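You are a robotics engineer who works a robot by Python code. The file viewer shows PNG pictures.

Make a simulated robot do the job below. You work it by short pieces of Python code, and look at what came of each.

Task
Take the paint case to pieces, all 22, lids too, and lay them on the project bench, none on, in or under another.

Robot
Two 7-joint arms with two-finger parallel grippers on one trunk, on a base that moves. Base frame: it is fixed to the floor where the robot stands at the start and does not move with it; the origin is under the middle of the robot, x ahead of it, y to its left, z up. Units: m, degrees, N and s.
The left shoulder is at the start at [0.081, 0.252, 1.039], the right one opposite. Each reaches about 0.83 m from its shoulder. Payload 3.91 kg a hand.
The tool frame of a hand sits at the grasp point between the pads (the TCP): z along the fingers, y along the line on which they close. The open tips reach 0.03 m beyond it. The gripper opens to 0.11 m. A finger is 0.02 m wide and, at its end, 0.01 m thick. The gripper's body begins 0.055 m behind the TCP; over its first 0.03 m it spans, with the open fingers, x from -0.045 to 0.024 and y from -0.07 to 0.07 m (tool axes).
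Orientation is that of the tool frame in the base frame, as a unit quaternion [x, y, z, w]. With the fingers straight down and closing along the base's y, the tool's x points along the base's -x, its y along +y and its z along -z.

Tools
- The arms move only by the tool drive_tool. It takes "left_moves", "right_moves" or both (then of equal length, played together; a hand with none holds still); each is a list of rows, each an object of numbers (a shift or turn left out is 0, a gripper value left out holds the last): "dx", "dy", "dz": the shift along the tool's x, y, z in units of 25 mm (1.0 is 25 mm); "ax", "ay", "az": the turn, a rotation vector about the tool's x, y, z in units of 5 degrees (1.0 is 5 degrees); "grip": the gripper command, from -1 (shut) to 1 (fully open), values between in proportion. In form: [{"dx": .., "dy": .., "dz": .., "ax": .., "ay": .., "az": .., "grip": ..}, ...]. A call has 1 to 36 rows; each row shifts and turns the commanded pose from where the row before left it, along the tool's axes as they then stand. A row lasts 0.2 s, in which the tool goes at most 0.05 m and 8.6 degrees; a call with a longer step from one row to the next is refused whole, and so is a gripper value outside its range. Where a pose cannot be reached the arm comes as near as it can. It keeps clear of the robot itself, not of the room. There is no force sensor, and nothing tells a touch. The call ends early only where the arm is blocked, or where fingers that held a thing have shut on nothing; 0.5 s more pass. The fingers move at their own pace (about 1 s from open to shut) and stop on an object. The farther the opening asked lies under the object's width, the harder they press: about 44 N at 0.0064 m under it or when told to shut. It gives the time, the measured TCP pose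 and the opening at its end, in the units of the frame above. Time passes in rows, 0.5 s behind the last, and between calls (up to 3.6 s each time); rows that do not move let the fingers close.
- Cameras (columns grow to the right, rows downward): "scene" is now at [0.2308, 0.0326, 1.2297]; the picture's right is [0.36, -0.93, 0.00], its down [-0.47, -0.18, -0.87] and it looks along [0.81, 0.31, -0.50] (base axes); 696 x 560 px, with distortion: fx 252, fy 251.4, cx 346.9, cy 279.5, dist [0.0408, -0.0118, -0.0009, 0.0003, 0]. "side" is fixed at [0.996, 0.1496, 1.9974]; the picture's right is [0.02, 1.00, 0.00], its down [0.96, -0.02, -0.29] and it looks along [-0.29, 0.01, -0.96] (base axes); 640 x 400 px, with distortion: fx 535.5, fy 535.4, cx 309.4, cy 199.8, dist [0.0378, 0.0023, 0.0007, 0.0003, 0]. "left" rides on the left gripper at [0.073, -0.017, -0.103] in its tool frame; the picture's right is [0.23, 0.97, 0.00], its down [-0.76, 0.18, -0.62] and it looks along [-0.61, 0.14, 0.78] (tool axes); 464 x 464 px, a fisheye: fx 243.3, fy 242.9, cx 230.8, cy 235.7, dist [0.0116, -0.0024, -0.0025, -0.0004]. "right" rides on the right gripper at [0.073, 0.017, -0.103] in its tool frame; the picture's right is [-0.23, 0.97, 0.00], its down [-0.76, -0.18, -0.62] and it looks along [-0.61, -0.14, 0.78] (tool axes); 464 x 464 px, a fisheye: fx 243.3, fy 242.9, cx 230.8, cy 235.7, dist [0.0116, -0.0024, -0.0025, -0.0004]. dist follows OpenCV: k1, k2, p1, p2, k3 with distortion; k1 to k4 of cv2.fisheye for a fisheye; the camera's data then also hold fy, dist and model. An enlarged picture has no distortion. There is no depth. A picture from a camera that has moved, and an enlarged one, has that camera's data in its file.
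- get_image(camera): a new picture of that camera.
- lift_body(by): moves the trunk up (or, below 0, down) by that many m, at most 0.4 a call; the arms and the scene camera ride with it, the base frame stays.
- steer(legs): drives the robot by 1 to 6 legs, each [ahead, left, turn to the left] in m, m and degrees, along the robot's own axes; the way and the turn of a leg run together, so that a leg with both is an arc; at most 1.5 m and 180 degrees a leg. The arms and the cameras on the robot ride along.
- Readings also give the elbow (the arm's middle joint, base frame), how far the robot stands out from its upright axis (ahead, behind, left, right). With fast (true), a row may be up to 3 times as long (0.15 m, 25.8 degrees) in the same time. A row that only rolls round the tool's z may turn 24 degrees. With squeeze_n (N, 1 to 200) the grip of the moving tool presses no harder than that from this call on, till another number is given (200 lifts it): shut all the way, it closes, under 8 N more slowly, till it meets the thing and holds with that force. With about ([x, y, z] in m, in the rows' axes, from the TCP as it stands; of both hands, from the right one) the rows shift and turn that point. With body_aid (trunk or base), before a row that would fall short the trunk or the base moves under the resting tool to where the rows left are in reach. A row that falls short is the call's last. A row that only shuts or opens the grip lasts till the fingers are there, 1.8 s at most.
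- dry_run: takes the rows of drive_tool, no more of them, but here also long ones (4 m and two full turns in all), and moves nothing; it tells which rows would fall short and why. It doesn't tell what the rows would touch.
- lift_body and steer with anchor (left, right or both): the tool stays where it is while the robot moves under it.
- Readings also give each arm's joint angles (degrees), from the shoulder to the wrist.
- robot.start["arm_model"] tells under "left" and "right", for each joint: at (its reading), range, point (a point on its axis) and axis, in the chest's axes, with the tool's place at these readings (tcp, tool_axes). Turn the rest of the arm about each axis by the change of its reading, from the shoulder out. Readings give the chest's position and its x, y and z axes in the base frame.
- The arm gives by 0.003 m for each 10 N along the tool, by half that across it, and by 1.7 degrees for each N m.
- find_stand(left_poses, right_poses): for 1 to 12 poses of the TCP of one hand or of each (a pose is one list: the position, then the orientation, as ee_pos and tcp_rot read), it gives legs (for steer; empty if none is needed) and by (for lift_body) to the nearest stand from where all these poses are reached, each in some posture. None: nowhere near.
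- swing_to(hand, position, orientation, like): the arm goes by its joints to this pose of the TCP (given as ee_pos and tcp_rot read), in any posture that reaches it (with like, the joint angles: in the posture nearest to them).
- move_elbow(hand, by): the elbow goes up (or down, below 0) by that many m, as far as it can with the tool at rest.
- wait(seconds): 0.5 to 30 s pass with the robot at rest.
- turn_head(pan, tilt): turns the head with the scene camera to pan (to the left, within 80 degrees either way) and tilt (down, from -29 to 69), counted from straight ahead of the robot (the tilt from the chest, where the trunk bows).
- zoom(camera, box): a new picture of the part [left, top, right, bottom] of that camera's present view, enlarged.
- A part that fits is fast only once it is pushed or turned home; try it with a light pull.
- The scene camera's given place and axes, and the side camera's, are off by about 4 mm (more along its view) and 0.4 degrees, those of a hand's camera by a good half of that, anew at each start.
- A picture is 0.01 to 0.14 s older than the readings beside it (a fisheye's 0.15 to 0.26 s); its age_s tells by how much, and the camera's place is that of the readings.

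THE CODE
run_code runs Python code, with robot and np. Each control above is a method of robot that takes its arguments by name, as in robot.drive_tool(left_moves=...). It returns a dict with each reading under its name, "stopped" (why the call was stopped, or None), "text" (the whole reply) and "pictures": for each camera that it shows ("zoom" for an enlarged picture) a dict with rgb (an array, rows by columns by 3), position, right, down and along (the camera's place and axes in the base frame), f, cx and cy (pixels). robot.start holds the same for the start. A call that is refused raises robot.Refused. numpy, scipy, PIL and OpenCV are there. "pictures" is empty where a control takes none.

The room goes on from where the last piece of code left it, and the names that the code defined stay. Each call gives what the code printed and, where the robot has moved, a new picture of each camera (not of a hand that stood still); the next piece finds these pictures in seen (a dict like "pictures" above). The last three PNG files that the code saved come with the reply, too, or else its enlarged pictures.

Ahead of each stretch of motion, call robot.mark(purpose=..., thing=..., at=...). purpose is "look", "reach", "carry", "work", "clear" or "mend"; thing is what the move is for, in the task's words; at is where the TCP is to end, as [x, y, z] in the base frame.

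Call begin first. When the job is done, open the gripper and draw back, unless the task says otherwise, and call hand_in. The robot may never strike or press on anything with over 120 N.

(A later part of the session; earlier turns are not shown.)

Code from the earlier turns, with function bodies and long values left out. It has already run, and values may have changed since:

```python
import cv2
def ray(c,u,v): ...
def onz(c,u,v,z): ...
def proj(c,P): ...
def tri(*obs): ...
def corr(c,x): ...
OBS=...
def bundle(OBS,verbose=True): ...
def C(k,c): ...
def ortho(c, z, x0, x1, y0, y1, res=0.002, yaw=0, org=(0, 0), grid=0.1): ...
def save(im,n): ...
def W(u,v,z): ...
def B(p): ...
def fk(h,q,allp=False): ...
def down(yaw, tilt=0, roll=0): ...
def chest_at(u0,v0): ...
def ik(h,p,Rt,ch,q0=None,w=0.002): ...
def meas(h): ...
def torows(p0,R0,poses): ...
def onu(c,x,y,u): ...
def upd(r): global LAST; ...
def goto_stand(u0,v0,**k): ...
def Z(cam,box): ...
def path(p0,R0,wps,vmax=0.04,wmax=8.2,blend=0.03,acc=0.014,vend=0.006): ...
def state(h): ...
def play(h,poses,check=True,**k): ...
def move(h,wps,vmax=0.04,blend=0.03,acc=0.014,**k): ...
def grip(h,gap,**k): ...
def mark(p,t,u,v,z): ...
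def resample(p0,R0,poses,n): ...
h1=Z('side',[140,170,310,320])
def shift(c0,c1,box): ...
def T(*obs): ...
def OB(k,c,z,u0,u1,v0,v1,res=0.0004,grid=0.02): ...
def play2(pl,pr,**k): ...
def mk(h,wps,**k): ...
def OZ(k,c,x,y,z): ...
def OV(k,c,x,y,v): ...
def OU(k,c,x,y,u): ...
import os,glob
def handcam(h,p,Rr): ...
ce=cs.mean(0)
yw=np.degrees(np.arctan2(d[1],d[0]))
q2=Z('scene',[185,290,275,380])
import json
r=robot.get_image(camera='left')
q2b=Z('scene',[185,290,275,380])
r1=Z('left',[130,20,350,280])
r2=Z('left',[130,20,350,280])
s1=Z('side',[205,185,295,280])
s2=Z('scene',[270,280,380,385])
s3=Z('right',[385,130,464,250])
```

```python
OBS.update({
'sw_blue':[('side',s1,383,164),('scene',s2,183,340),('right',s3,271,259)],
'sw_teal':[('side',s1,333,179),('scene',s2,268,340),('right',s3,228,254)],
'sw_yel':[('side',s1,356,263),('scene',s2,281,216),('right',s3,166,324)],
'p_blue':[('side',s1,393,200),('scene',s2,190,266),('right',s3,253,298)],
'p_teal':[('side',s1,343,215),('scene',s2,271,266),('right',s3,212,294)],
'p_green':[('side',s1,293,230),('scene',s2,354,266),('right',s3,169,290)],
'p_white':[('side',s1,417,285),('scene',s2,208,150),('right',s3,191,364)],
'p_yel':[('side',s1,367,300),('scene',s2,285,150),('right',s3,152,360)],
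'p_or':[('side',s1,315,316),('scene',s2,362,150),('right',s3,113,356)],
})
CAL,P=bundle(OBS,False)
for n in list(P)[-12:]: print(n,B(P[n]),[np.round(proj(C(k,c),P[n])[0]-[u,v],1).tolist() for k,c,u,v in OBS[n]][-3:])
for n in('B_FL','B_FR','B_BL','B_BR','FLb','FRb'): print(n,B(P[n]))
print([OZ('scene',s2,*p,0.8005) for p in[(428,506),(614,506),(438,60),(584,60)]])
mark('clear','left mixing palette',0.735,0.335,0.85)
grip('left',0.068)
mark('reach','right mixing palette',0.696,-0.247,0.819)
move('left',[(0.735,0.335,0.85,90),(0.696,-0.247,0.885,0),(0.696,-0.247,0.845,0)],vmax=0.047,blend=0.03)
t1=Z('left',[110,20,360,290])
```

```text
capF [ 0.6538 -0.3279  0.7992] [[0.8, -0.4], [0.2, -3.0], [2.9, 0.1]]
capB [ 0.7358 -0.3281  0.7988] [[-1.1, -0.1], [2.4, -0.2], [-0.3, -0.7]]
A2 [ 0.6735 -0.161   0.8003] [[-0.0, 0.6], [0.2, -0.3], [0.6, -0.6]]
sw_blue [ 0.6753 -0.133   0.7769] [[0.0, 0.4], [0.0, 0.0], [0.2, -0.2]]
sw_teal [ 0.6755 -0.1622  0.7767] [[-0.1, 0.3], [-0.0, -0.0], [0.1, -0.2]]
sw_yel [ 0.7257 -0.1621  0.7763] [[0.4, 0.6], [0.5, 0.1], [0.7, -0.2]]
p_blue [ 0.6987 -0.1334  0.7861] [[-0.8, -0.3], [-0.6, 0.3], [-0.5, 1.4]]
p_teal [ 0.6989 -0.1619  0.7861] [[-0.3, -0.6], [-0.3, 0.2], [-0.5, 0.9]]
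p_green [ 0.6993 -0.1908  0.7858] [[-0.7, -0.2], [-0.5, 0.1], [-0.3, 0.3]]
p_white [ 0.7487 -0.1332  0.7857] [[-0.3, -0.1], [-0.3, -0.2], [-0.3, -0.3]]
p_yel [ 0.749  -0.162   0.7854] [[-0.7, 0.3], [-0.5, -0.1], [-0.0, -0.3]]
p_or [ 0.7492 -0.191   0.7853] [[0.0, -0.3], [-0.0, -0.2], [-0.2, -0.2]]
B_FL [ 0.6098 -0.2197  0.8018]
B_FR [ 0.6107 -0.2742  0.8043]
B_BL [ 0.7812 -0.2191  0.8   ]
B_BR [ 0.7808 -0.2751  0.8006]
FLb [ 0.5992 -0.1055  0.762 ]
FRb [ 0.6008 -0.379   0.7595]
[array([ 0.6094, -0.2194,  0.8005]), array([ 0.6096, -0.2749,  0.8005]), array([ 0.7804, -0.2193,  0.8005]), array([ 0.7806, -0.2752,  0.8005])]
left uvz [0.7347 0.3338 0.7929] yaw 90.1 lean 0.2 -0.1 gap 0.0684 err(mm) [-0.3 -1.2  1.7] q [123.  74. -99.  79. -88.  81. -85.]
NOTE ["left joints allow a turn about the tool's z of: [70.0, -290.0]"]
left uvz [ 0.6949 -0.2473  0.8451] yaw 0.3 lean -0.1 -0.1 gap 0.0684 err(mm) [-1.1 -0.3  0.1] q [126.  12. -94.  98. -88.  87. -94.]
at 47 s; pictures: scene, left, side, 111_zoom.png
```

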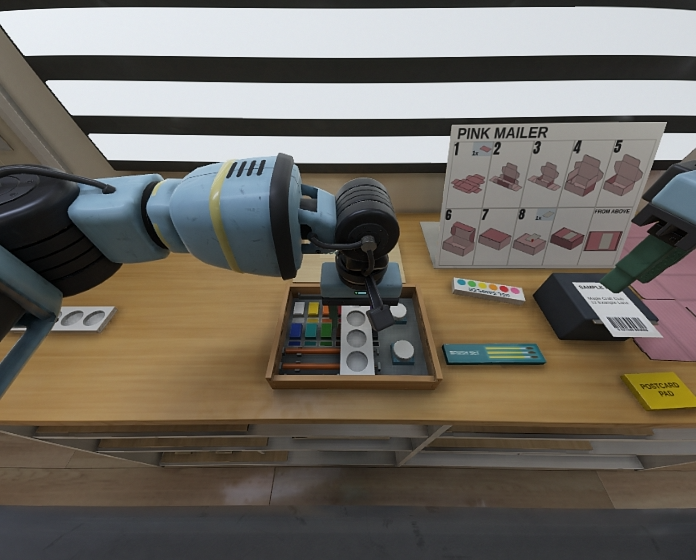

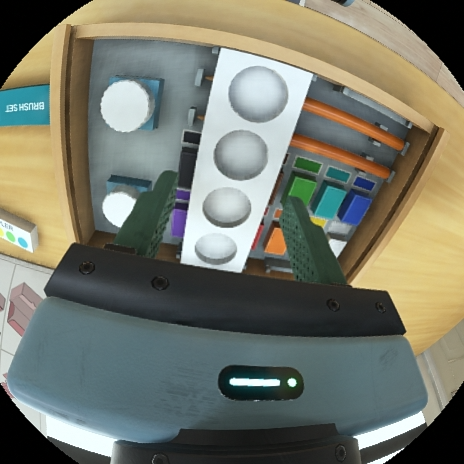

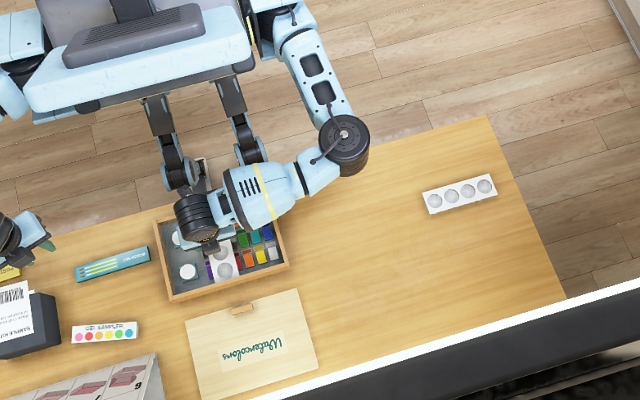

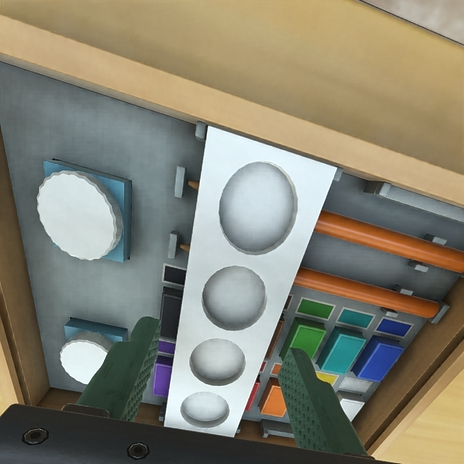

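```python
move('left',[(0.696,-0.2472,0.819,0)],acc=0.008)
grip('left',0,squeeze_n=35)
r1=Z('left',[130,20,350,280])
mark('carry','right mixing palette',0.64,0.335,0.791)
move('left',[(0.696,-0.2472,0.862,0)],acc=0.006)
r2=Z('left',[130,20,350,280])
save(np.hstack([r1['rgb'],r2['rgb']]),'cmp.png')
print(shift(r1,r2,(195,150,310,280)))
```

```text
NOTE ["left joints allow a turn about the tool's z of: [70.0, -260.0]"]
left uvz [ 0.6965 -0.248   0.8183] yaw 0.3 lean -0.1 -0.1 gap 0.0684 err(mm) [ 0.5 -0.8 -0.7] q [125.  11. -96.  98. -90.  84. -94.]
left uvz [ 0.6965 -0.248   0.8183] yaw 0.3 lean -0.1 -0.1 gap 0.0553 err(mm) [ 0.5 -0.8 -0.7] q [125.  12. -96.  98. -90.  84. -94.]
NOTE ["left joints allow a turn about the tool's z of: [70.0, -270.0]"]
left uvz [ 0.6963 -0.2483  0.8634] yaw 0.3 lean -0.1 -0.1 gap 0.0554 err(mm) [ 0.3 -1.1  1.4] q [128.  12. -93.  98. -86.  88. -94.]
(0, 0, 1.0)
at 50 s; pictures: scene, left, side, cmp.png
```

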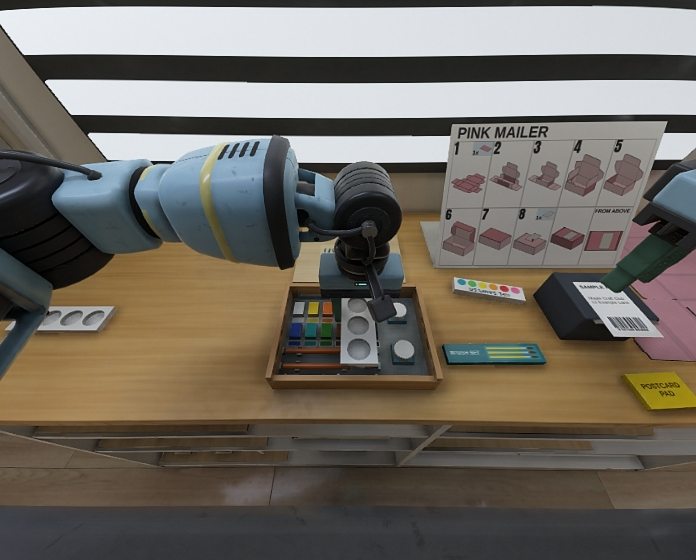

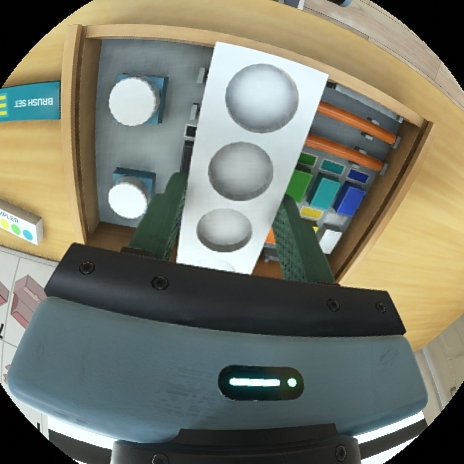

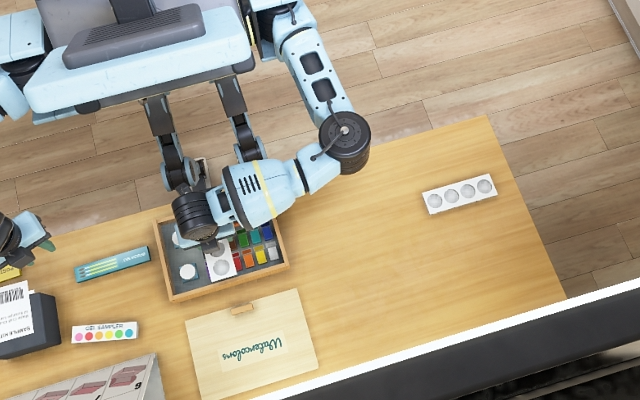

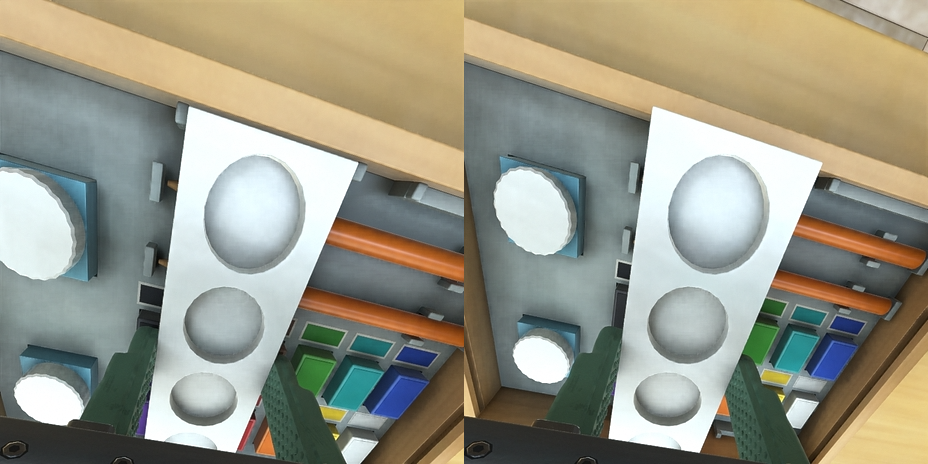

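```python
move('left',[(0.67,0.0,0.86,40),(0.635,0.335,0.822,90),(0.635,0.335,0.7908,90)],vmax=0.04,acc=0.008,blend=0.025)
u1=Z('side',[165,185,295,300]);u2=Z('scene',[270,285,395,385]);u3=Z('right',[370,125,464,245])
```

```text
NOTE ["left joints allow a turn about the tool's z of: [90.0, -250.0]"]
left uvz [0.6345 0.3345 0.7967] yaw 90.0 lean -0.2 0.1 gap 0.0547 err(mm) [-0.5 -0.5  5.9] q [118.  92. -93. 101. -92.  81. -81.]
at 55 s; pictures: scene, left, side, 123_zoom.png, 124_zoom.png, 125_zoom.png
```

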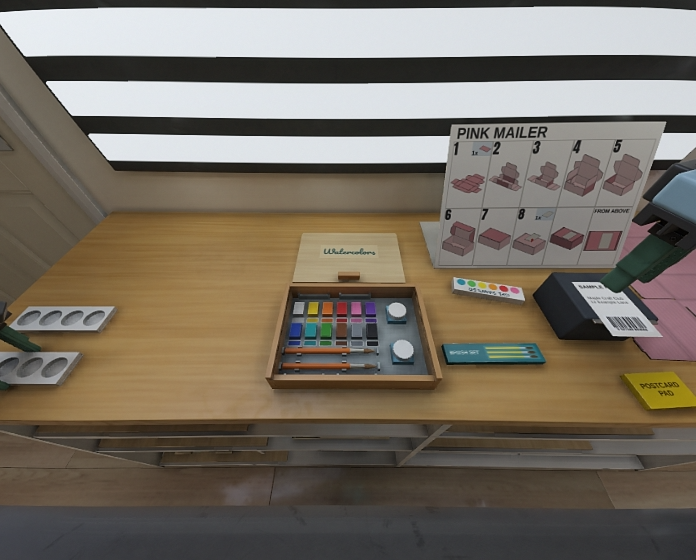

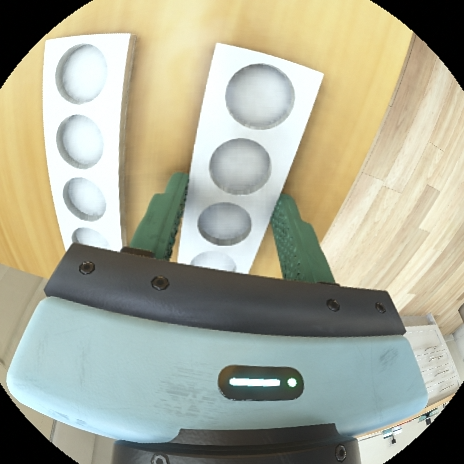

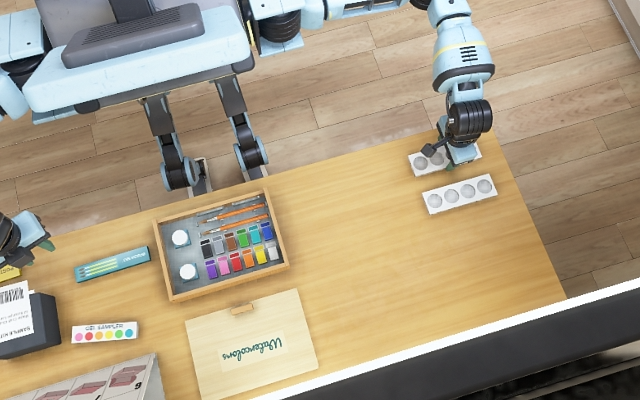

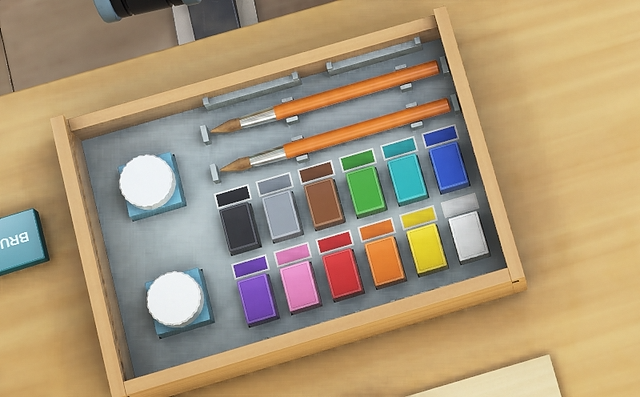

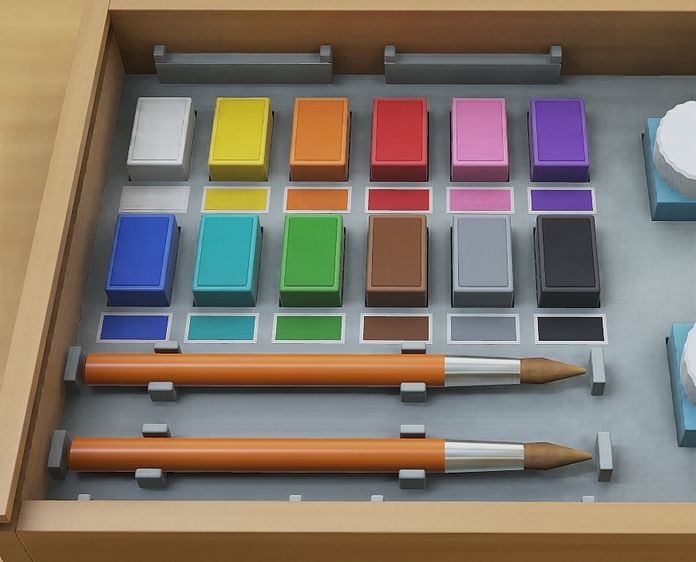

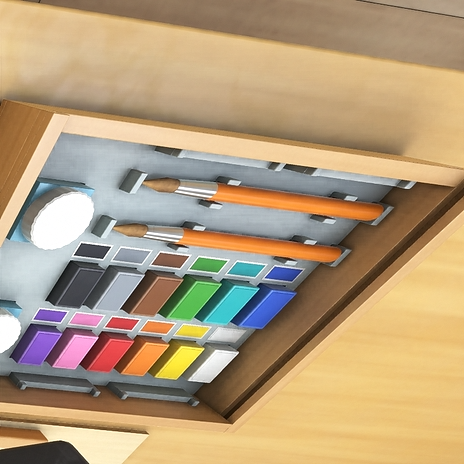

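```python
mark('clear','right mixing palette',0.635,0.335,0.85)
play('left',[(W(0.635,0.335,0.7965),down(90),None),(W(0.635,0.335,0.7965),down(90),0.068)],check=False)
OBS.update({
'p_purple':[('side',u1,258,298),('scene',u2,558,130),('right',u3,39,348)],
'p_black':[('side',u1,240,224),('scene',u2,567,252),('right',u3,78,287)],
'sw_black':[('side',u1,233,194),('scene',u2,570,328),('right',u3,92,251)],
'tipF':[('side',u1,211,133),('scene',u2,592,456),('right',u3,143,183)],
'tipB':[('side',u1,220,171),('scene',u2,586,371),('right',u3,112,228)],
})
CAL,P=bundle(OBS,False)
for n in list(P)[-14:]: print(n,B(P[n]),[np.round(proj(C(k,c),P[n])[0]-[u,v],1).tolist() for k,c,u,v in OBS[n]][-3:])
zb=B(P['tipF'])[2]
print('front',[OZ('scene',u2,*p,zb) for p in[(70,454),(300,438),(300,471),(445,455)]])
print('back',[OZ('scene',u2,*p,zb) for p in[(85,370),(300,354),(300,386),(445,370)]])
print('clips',[OZ('scene',u2,*p,0.785) for p in[(142,425),(170,425),(400,425),(426,425),(400,478)]])
print('ledge',T(('side',u1,327,64),('scene',u2,296,497)),T(('side',u1,296,74),('scene',u2,377,498)))
print('back ledge base',[OZ('scene',u2,*p,0.7767) for p in[(333,83),(386,83),(360,75)]])
w1=Z('side',[200,190,262,235])
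save(OB('side',w1,0.79,0.595,0.68,-0.29,-0.10,res=0.0002,grid=0.01),'o1.png')
save(OB('scene',u2,0.783,0.595,0.68,-0.29,-0.10,res=0.0002,grid=0.01),'o2.png')
```

```text
NOTE ["left joints allow a turn about the tool's z of: [90.0, -250.0]"]
left uvz [0.6348 0.3341 0.7965] yaw 90.0 lean -0.3 -0.0 gap 0.0678 err(mm) [-0.2 -0.9  0. ] q [118.  92. -93. 101. -92.  81. -81.]
sw_blue [ 0.6753 -0.133   0.7769] [[0.0, 0.4], [0.0, 0.0], [0.2, -0.1]]
sw_teal [ 0.6756 -0.1622  0.7767] [[-0.1, 0.3], [-0.0, 0.0], [0.2, -0.1]]
sw_yel [ 0.7257 -0.1621  0.7764] [[0.5, 0.6], [0.5, 0.1], [0.7, -0.2]]
p_blue [ 0.6988 -0.1334  0.7862] [[-0.8, -0.3], [-0.6, 0.3], [-0.5, 1.4]]
p_teal [ 0.6989 -0.1619  0.7861] [[-0.3, -0.6], [-0.3, 0.2], [-0.5, 0.9]]
p_green [ 0.6993 -0.1908  0.7858] [[-0.6, -0.1], [-0.5, 0.1], [-0.3, 0.3]]
p_white [ 0.7488 -0.1332  0.7857] [[-0.3, -0.2], [-0.3, -0.3], [-0.3, -0.3]]
p_yel [ 0.749  -0.162   0.7854] [[-0.6, 0.2], [-0.5, -0.1], [-0.1, -0.3]]
p_or [ 0.7492 -0.1911  0.7853] [[0.1, -0.3], [0.0, -0.2], [-0.2, -0.2]]
p_purple [ 0.7492 -0.2774  0.7862] [[-0.4, -0.0], [-0.2, 0.3], [-0.1, 0.8]]
p_black [ 0.6989 -0.2776  0.7861] [[-0.6, 1.9], [-0.1, 0.7], [0.8, 1.1]]
sw_black [ 0.6751 -0.2778  0.7782] [[0.0, 1.0], [0.1, 0.2], [0.6, 0.1]]
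tipF [ 0.629  -0.2809  0.7851] [[-0.3, -2.8], [-0.4, -0.6], [-0.8, -0.8]]
tipB [ 0.6571 -0.2812  0.7845] [[0.1, -1.7], [-0.2, -0.5], [-0.7, -0.6]]
front [array([ 0.6288, -0.1212,  0.7851]), array([ 0.6342, -0.1914,  0.7851]), array([ 0.6238, -0.192 ,  0.7851]), array([ 0.629 , -0.2361,  0.7851])]
back [array([ 0.6564, -0.1213,  0.7851]), array([ 0.6621, -0.1895,  0.7851]), array([ 0.6512, -0.1903,  0.7851]), array([ 0.6568, -0.2362,  0.7851])]
clips [array([ 0.6382, -0.142 ,  0.785 ]), array([ 0.6382, -0.1507,  0.785 ]), array([ 0.6385, -0.2221,  0.785 ]), array([ 0.6385, -0.2302,  0.785 ]), array([ 0.6218, -0.2224,  0.785 ])]
ledge (array([ 0.6107, -0.1929,  0.7986]), [0.0003, 0.0003]) (array([ 0.6111, -0.2156,  0.7968]), [0.0005, 0.0005])
back ledge base [array([ 0.7776, -0.1941,  0.7767]), array([ 0.7777, -0.2142,  0.7767]), array([ 0.7815, -0.2042,  0.7767])]
at 55 s; pictures: scene, left, side, o1.png, o2.png
```

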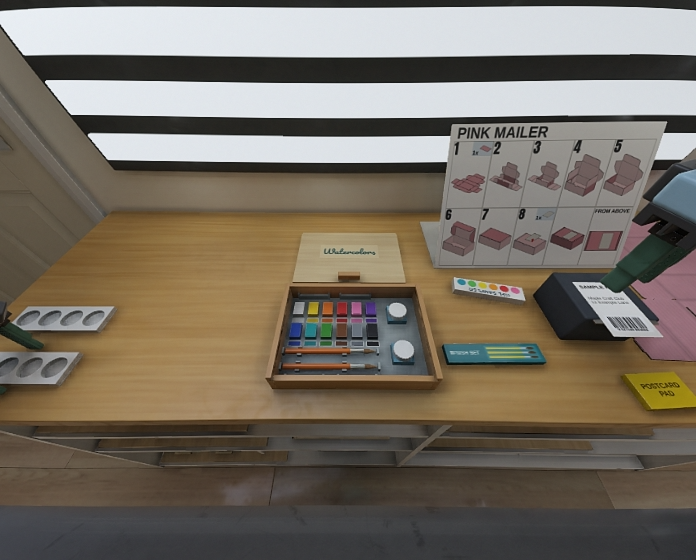

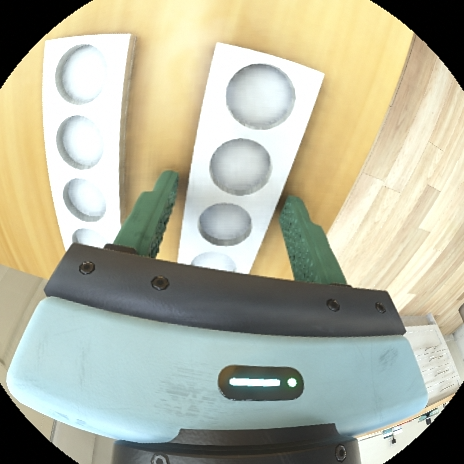

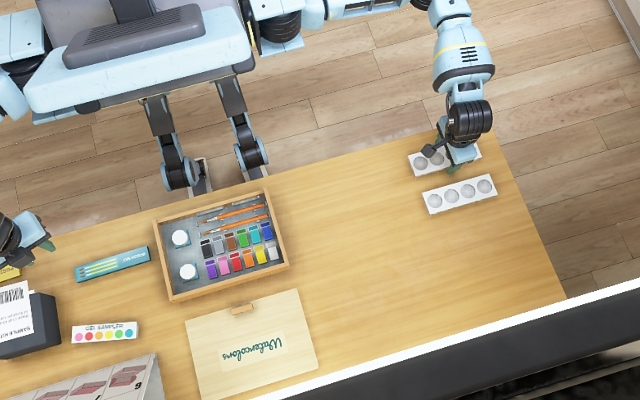

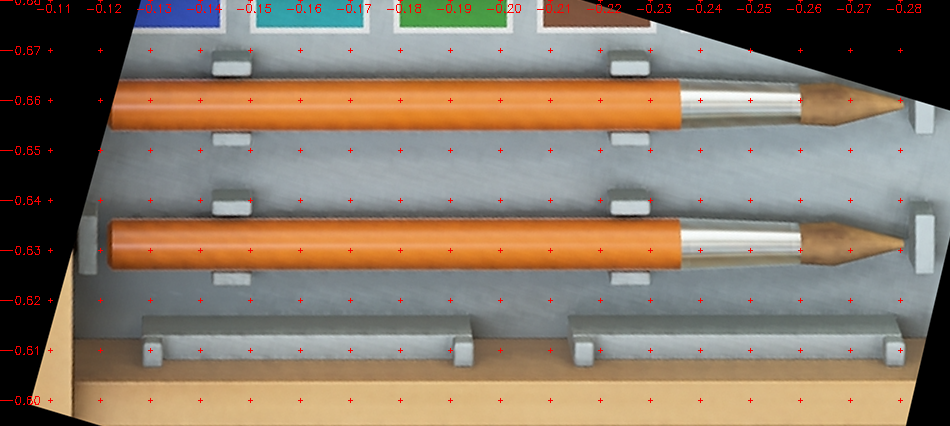

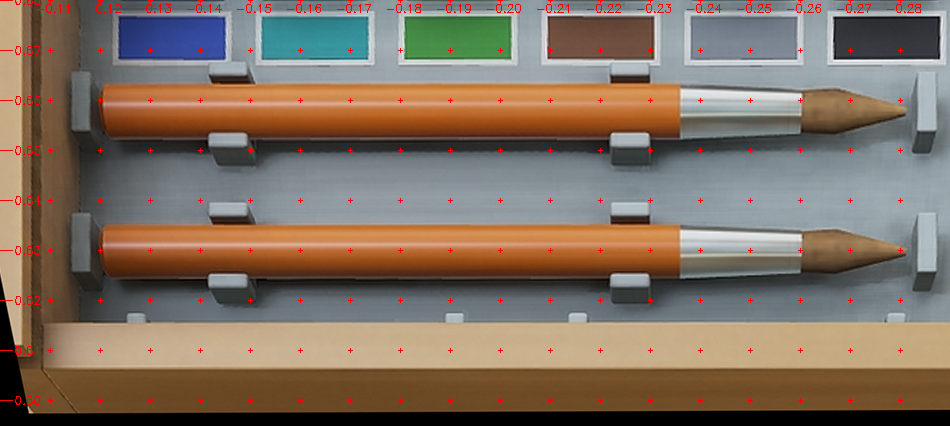

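```python
def move(h,wps,vmax=0.04,blend=0.03,acc=0.012,settle=0,**k):
    ps=mk(h,wps,vmax=vmax,blend=blend,acc=acc)
    return play(h,ps+[ps[-1]]*settle,**k)
mark('reach','front brush',0.630,-0.204,0.8085)
move('left',[(0.635,0.335,0.85,90),(0.630,-0.204,0.875,90,0.0135),(0.630,-0.204,0.833,90,0.0135)],vmax=0.047,blend=0.025,settle=1)
x1=Z('left',[160,100,310,250]);x2=Z('scene',[300,330,360,385]);x3=Z('right',[400,135,455,190])
```

```text
NOTE ["left joints allow a turn about the tool's z of: [170.0, -160.0]"]
left uvz [ 0.631  -0.2028  0.833 ] yaw 90.3 lean 0.0 0.0 gap 0.0143 err(mm) [1.  1.2 0. ] q [121.  20. -91. 116. -93.  90.   6.]
at 59 s; pictures: scene, left, side, 132_zoom.png, 133_zoom.png, 134_zoom.png
```

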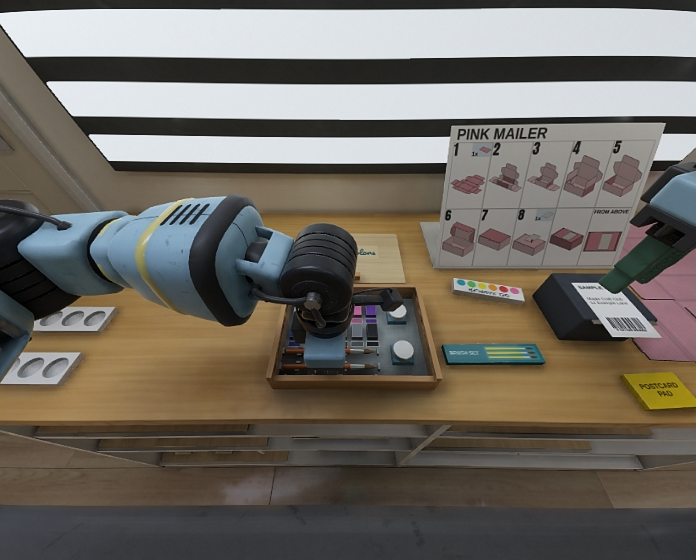

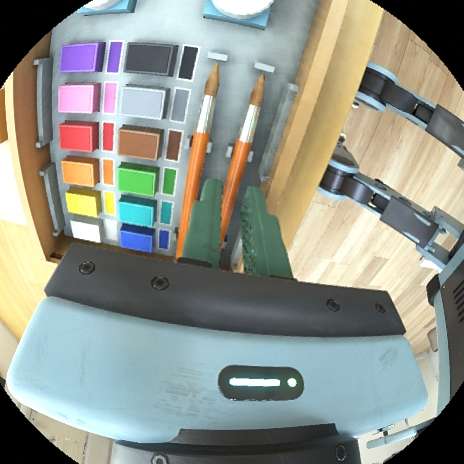

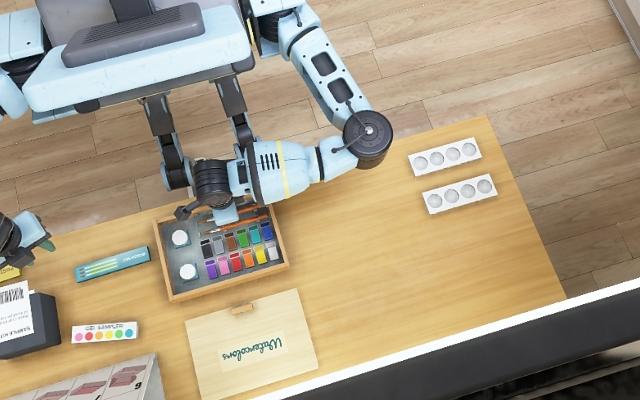

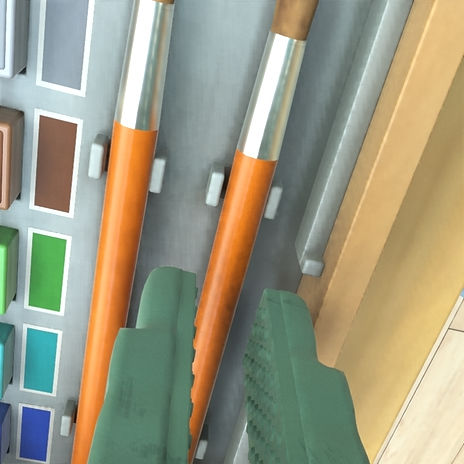

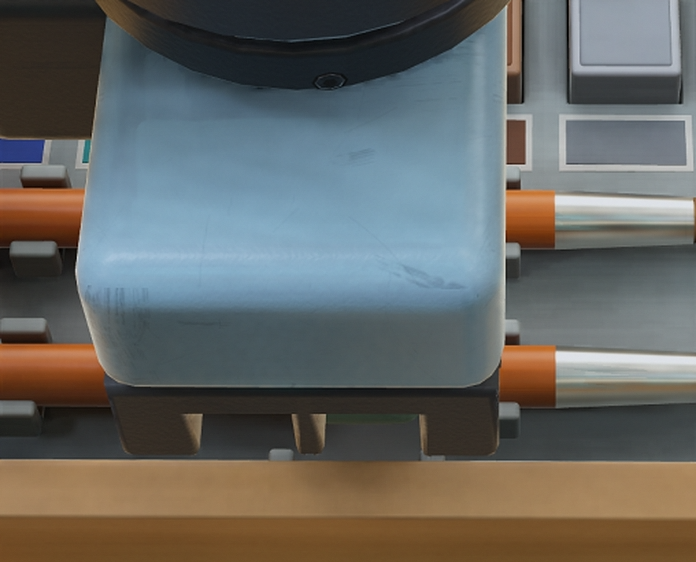

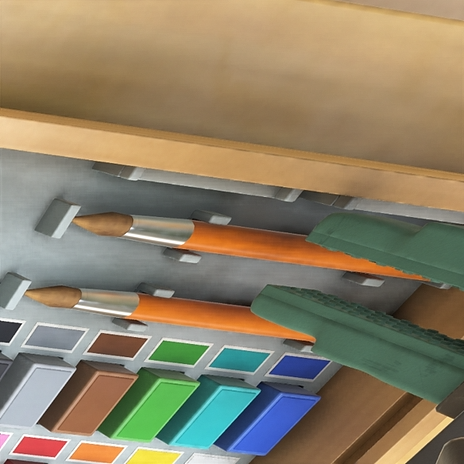

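```python
def rep():
    print('tips',OZ('left',x1,196,272,0.804),OZ('left',x1,265,289,0.804),'outer',OZ('left',x1,303,299,0.806))
    print('brushF',OZ('left',x1,237,153,0.7845),OZ('left',x1,278,159,0.7845),OZ('left',x1,205,285,0.7845),OZ('left',x1,238,295,0.7845))
    print('brushB',OZ('left',x1,114,122,0.7845),OZ('left',x1,158,129,0.7845))
    print('post',OZ('left',x1,302,273,0.7975),OZ('left',x1,320,277,0.7975))
rep()
L=seen['left']
x4=Z('left',[40,30,290,260])
for n in('p_purple','p_black','sw_black','tipF','tipB','p_green','p_teal','p_or','p_yel','sw_teal','sw_blue'): print(n,proj(C('left',x4),P[n])[0].round(1),proj(C('left',x1),P[n])[0].round(1))
save(cv2.resize(x4['rgb'],None,fx=2,fy=2,interpolation=cv2.INTER_CUBIC),'o1.png')
```

```text
tips [ 0.6389 -0.2122  0.804 ] [ 0.6229 -0.2116  0.804 ] outer [ 0.6143 -0.2121  0.806 ]
brushF [ 0.6344 -0.2335  0.7845] [ 0.625  -0.2343  0.7845] [ 0.6345 -0.2     0.7845] [ 0.6255 -0.1992  0.7845]
brushB [ 0.6623 -0.2338  0.7845] [ 0.6526 -0.2345  0.7845]
post [ 0.6144 -0.2144  0.7975] [ 0.61   -0.2144  0.7975]
p_purple [223.4 194.6] [-401.7 -296.4]
p_black [318.8 222.6] [ -70.2 -199. ]
sw_black [361.8 235.4] [  79.3 -154.5]
tipF [433.7 250.1] [ 329.1 -103.7]
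tipB [390.2 236.3] [ 177.9 -151.6]
p_green [322.7 356.8] [-56.8 267. ]
p_teal [323.8 384.5] [-52.7 363.1]
p_or [260.6 343.8] [-272.2  221.8]
p_yel [268.1 373.8] [-246.3  325.9]
sw_teal [350.6 383.4] [ 40.3 359.4]
sw_blue [349.2 405.2] [ 35.4 435. ]
at 59 s; pictures: o1.png
```

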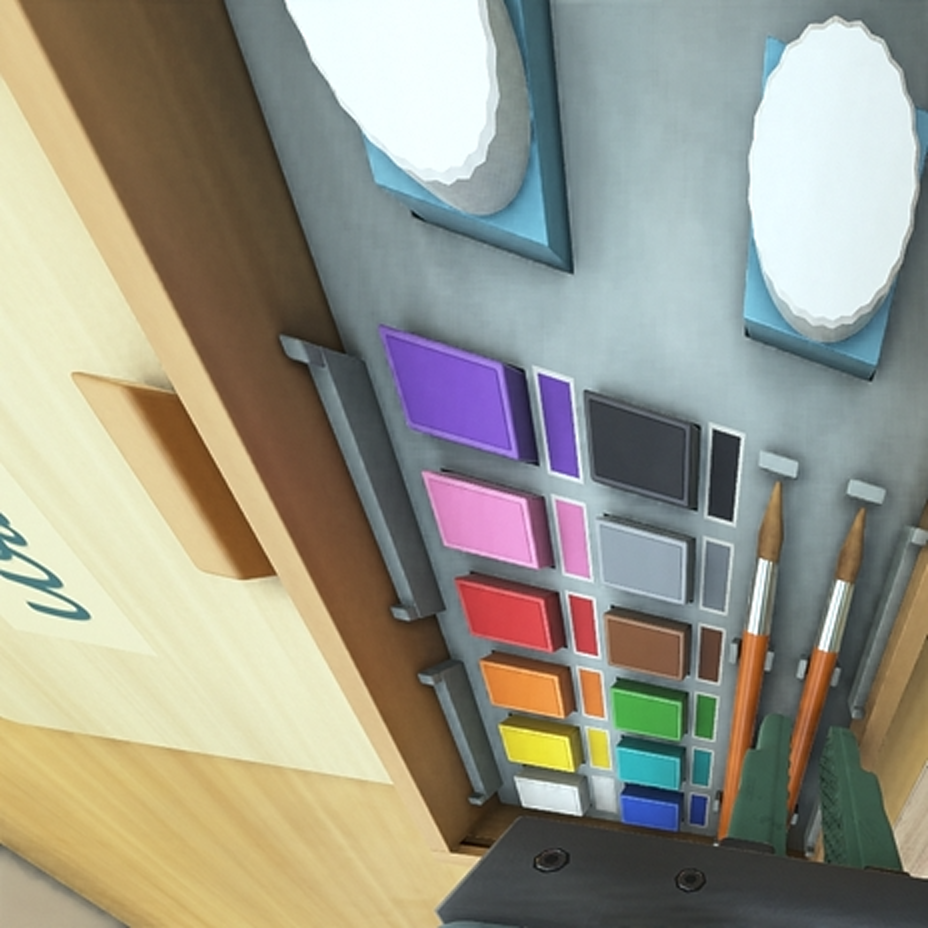

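```python
for n,p in dict(p_purple=(451,391),p_black=(638,449),sw_black=(724,473),tipF=(864,507),tipB=(779,481),p_green=(646,716),p_teal=(649,770),p_or=(522,689),p_yel=(537,749),sw_teal=(702,768),sw_blue=(699,811)).items(): OBS[n].append(('left',x4,p[0]/2-.25,p[1]/2-.25))
CAL,P=bundle(OBS,False)
for n in list(P)[-17:]: print(n,B(P[n]))
rep()
move('left',[(0.630,-0.205,0.8195,90)],vmax=0.006,acc=0.004)
if abs(meas('left')[0][2]-0.8195)<0.0025:
    move('left',[(0.630,-0.205,0.808,90)],vmax=0.005,acc=0.004)
x1=Z('left',[160,100,310,250]);x3=Z('right',[400,135,455,190])
```

```text
capF [ 0.6536 -0.3276  0.7992]
capB [ 0.7356 -0.3278  0.7987]
A2 [ 0.6732 -0.1607  0.8003]
sw_blue [ 0.6751 -0.1327  0.7769]
sw_teal [ 0.6753 -0.1619  0.7767]
sw_yel [ 0.7255 -0.1618  0.7763]
p_blue [ 0.6985 -0.1331  0.7861]
p_teal [ 0.6987 -0.1616  0.786 ]
p_green [ 0.6991 -0.1905  0.7857]
p_white [ 0.7486 -0.1329  0.7856]
p_yel [ 0.7488 -0.1617  0.7853]
p_or [ 0.7491 -0.1908  0.7852]
p_purple [ 0.749  -0.2772  0.7859]
p_black [ 0.6988 -0.2773  0.7859]
sw_black [ 0.6749 -0.2776  0.778 ]
tipF [ 0.6289 -0.2804  0.7847]
tipB [ 0.657  -0.2807  0.7842]
tips [ 0.6387 -0.2126  0.804 ] [ 0.6226 -0.212   0.804 ] outer [ 0.614  -0.2125  0.806 ]
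brushF [ 0.6341 -0.2339  0.7845] [ 0.6247 -0.2347  0.7845] [ 0.6342 -0.2004  0.7845] [ 0.6252 -0.1995  0.7845]
brushB [ 0.662  -0.2342  0.7845] [ 0.6524 -0.2349  0.7845]
post [ 0.6141 -0.2148  0.7975] [ 0.6096 -0.2147  0.7975]
NOTE ["left joints allow a turn about the tool's z of: [170.0, -170.0]"]
left uvz [ 0.63   -0.2046  0.8237] yaw 90.0 lean 0.2 -0.1 gap 0.0143 err(mm) [0.  0.4 4.2] q [120.  20. -91. 116. -94.  89.   6.]
at 60 s; pictures: scene, left, side, 139_zoom.png, 140_zoom.png
```

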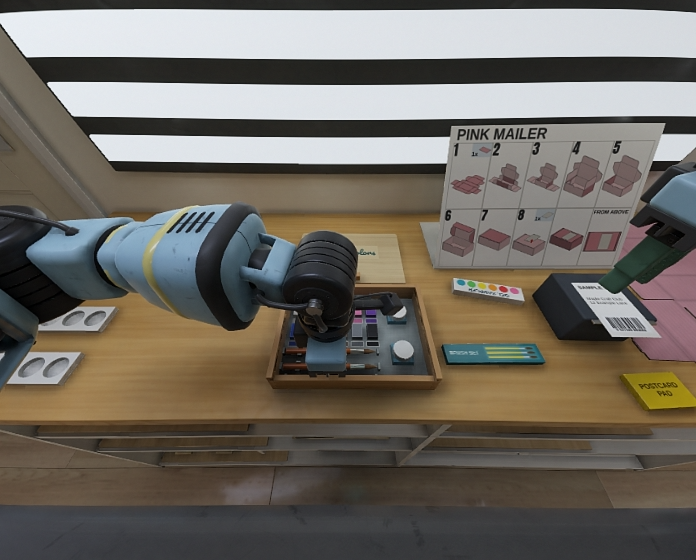

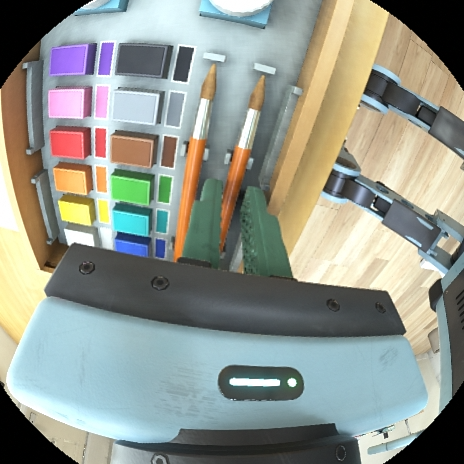

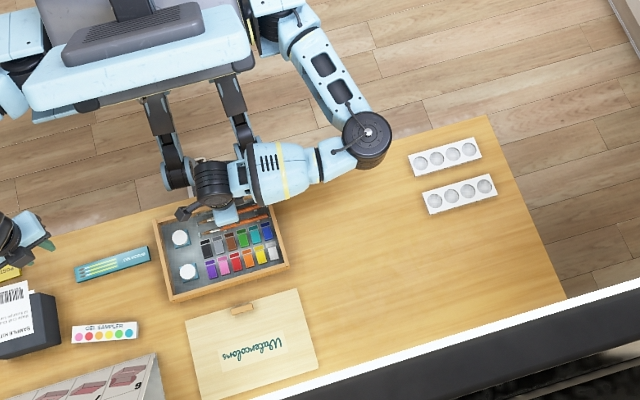

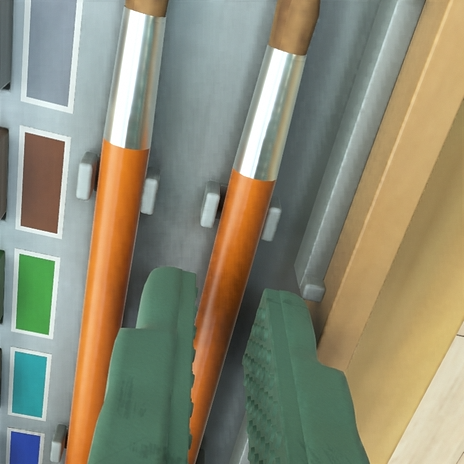

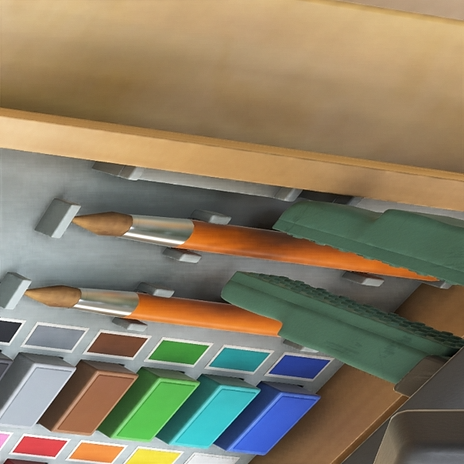

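```python
print('tips',OZ('left',x1,196,272,0.7947),OZ('left',x1,265,289,0.7947))
print('brush',OZ('left',x1,232,171,0.7845),OZ('left',x1,275,179,0.7845),'post',OZ('left',x1,303,297,0.794),OZ('left',x1,322,300,0.794))
play('left',[(W(0.630,-0.205,0.8245),down(90),None),(W(0.632,-0.2045,0.8245),down(90),None),(W(0.632,-0.2045,0.822),down(90),None),(W(0.632,-0.2045,0.818),down(90),None)],check=False)
if abs(meas('left')[0][2]-0.818)<0.0025:
    move('left',[(0.6316,-0.2045,0.8125,90)],vmax=0.005,acc=0.004,check=False)
    if abs(meas('left')[0][2]-0.8125)<0.0025:
        move('left',[(0.6316,-0.2045,0.8078,90)],vmax=0.005,acc=0.004,check=False)
x1=Z('left',[160,100,310,250]);x3=Z('right',[400,135,455,190])
```

```text
tips [ 0.638  -0.2133  0.7947] [ 0.6218 -0.2128  0.7947]
brush [ 0.6344 -0.2336  0.7845] [ 0.6248 -0.2341  0.7845] post [ 0.6125 -0.2124  0.794 ] [ 0.608  -0.2127  0.794 ]
NOTE ["left joints allow a turn about the tool's z of: [170.0, -170.0]"]
left uvz [ 0.6326 -0.2048  0.8175] yaw 90.1 lean -0.1 0.2 gap 0.0143 err(mm) [ 0.6 -0.3 -0.5] q [120.  20. -92. 116. -95.  89.   6.]
NOTE ["left joints allow a turn about the tool's z of: [170.0, -170.0]"]
left uvz [ 0.6322 -0.2048  0.8124] yaw 90.1 lean -0.2 0.0 gap 0.0143 err(mm) [ 0.6 -0.3 -0.1] q [119.  20. -92. 116. -96.  89.   6.]
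NOTE ["left joints allow a turn about the tool's z of: [170.0, -170.0]"]
left uvz [ 0.6322 -0.2046  0.8083] yaw 90.1 lean -0.2 0.0 gap 0.0143 err(mm) [ 0.6 -0.1  0.5] q [118.  20. -93. 116. -96.  88.   6.]
at 62 s; pictures: scene, left, side, 145_zoom.png, 146_zoom.png
```

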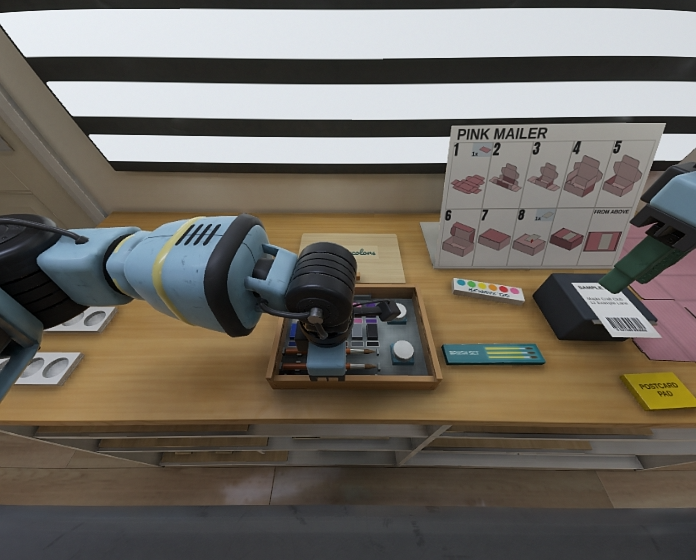

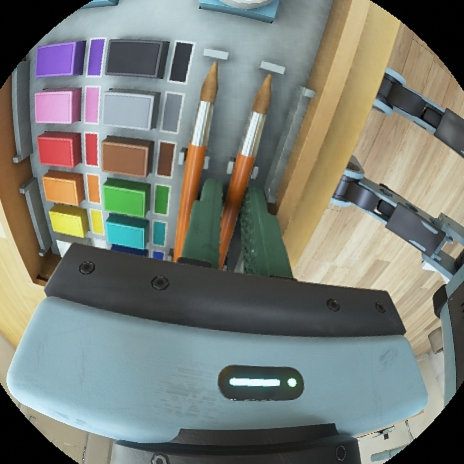

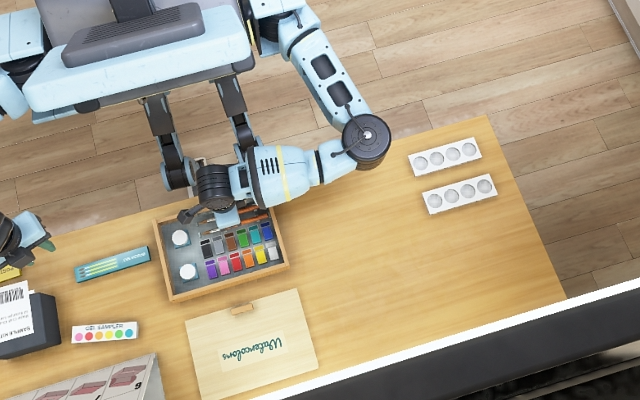

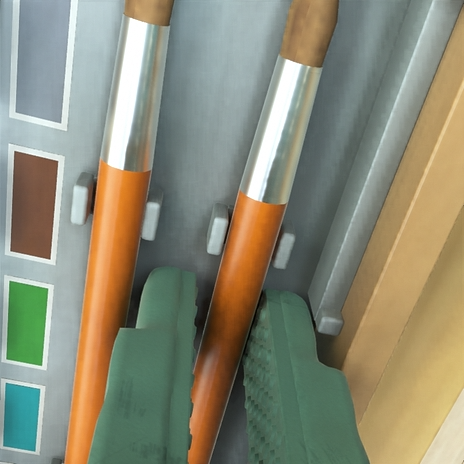

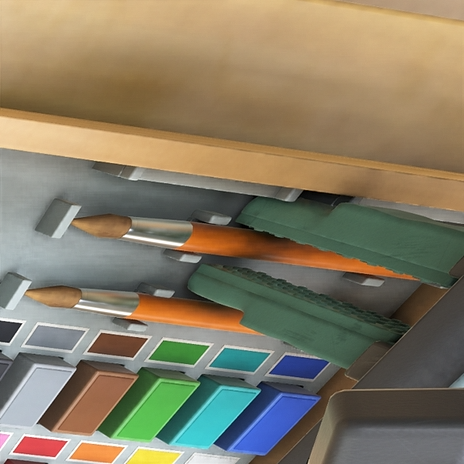

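```python
play('left',[(W(0.6297,-0.2045,0.8072),down(90),None),(W(0.6297,-0.2045,0.8072),down(90),0.0)],check=False,squeeze_n=30)
r1=Z('left',[160,40,320,260]);c0=Z('side',[140,170,310,320])
mark('carry','front brush',0.87,0.10,0.791)
move('left',[(0.6297,-0.2045,0.825,90)],vmax=0.008,acc=0.004)
r2=Z('left',[160,40,320,260]);c1=Z('side',[140,170,310,320])
save(np.hstack([r1['rgb'],r2['rgb']]),'cmp.png')
print(shift(h1,c0,(470,245,510,280)),shift(h1,c1,(470,245,510,280)),shift(c0,c1,(115,115,160,160)))
```

```text
NOTE ["left joints allow a turn about the tool's z of: [170.0, -170.0]"]
left uvz [ 0.6303 -0.2031  0.8077] yaw 90.1 lean -0.2 0.0 gap 0.0089 err(mm) [0.6 1.4 0.5] q [118.  20. -93. 116. -96.  88.   6.]
NOTE ["left joints allow a turn about the tool's z of: [170.0, -170.0]"]
left uvz [ 0.6307 -0.2053  0.8252] yaw 90.1 lean -0.1 0.2 gap 0.0089 err(mm) [ 1.  -0.8  0.2] q [121.  20. -92. 117. -93.  89.   7.]
(0, 0, 0.99) (0, 0, 0.99) (0, 0, 1.0)
at 64 s; pictures: scene, left, side, cmp.png
```

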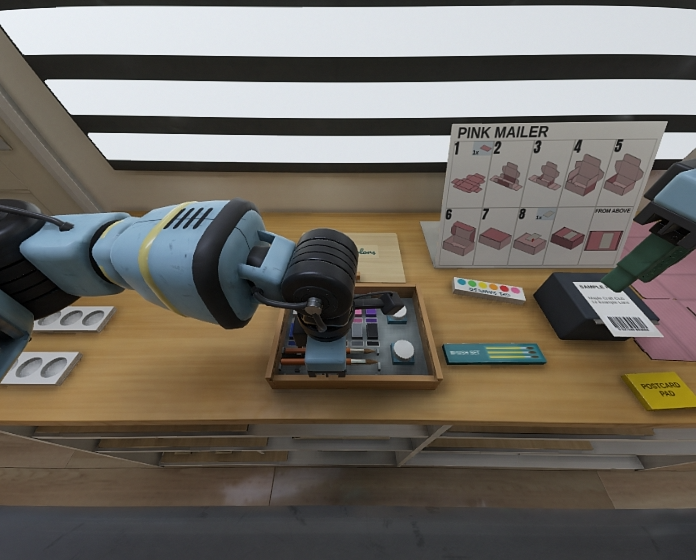

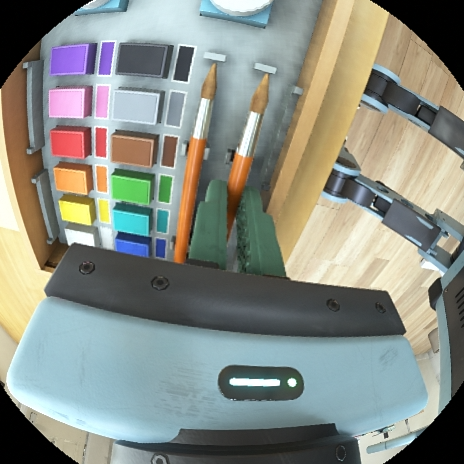

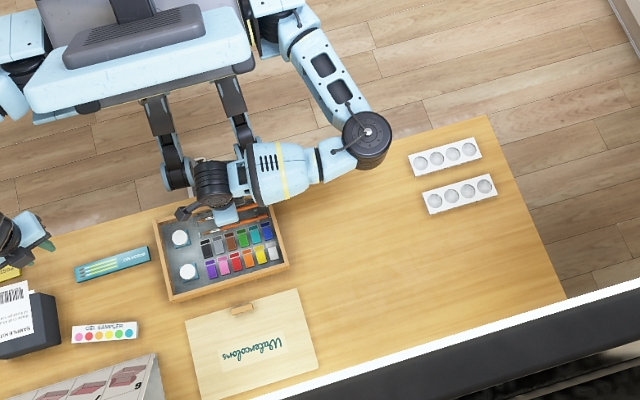

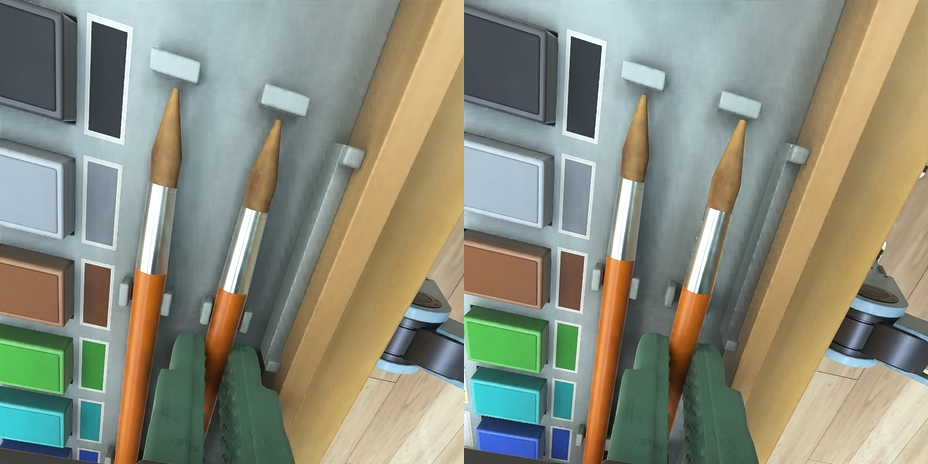

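```python
move('left',[(0.6297,-0.2045,0.872,90),(0.875,0.08,0.85,90),(0.875,0.08,0.791,90)],vmax=0.035,acc=0.008,blend=0.02)
r2=Z('left',[160,40,320,260]);print(shift(r1,r2,(235,150,290,300)))
mark('clear','front brush',0.875,0.08,0.85)
grip('left',0.018)
mark('reach','second brush',0.657,-0.196,0.808)
move('left',[(0.875,0.08,0.86,90),(0.6567,-0.196,0.875,90),(0.6567,-0.196,0.828,90)],vmax=0.047,blend=0.022,settle=1)
x1=Z('left',[160,100,310,250])
save(np.hstack([r2['rgb'],x1['rgb']]),'cmp.png')
```

```text
NOTE ["left joints allow a turn about the tool's z of: [110.0, -230.0]"]
left uvz [0.8744 0.08   0.7905] yaw 90.1 lean -0.2 0.0 gap 0.0089 err(mm) [-0.6  0.  -0.5] q [116.  38. -88.  66. -94.  86. -62.]
(1, 0, 0.75)
left uvz [0.8743 0.0799 0.7904] yaw 90.1 lean -0.2 0.0 gap 0.0183 err(mm) [-0.7 -0.1 -0.6] q [116.  38. -88.  66. -94.  86. -62.]
NOTE ["left joints allow a turn about the tool's z of: [170.0, -170.0]"]
left uvz [ 0.6587 -0.1968  0.8287] yaw 90.1 lean -0.2 0.0 gap 0.0183 err(mm) [ 2.  -0.8  0.7] q [121.  21. -91. 112. -93.  89.   1.]
at 72 s; pictures: scene, left, side, cmp.png
```

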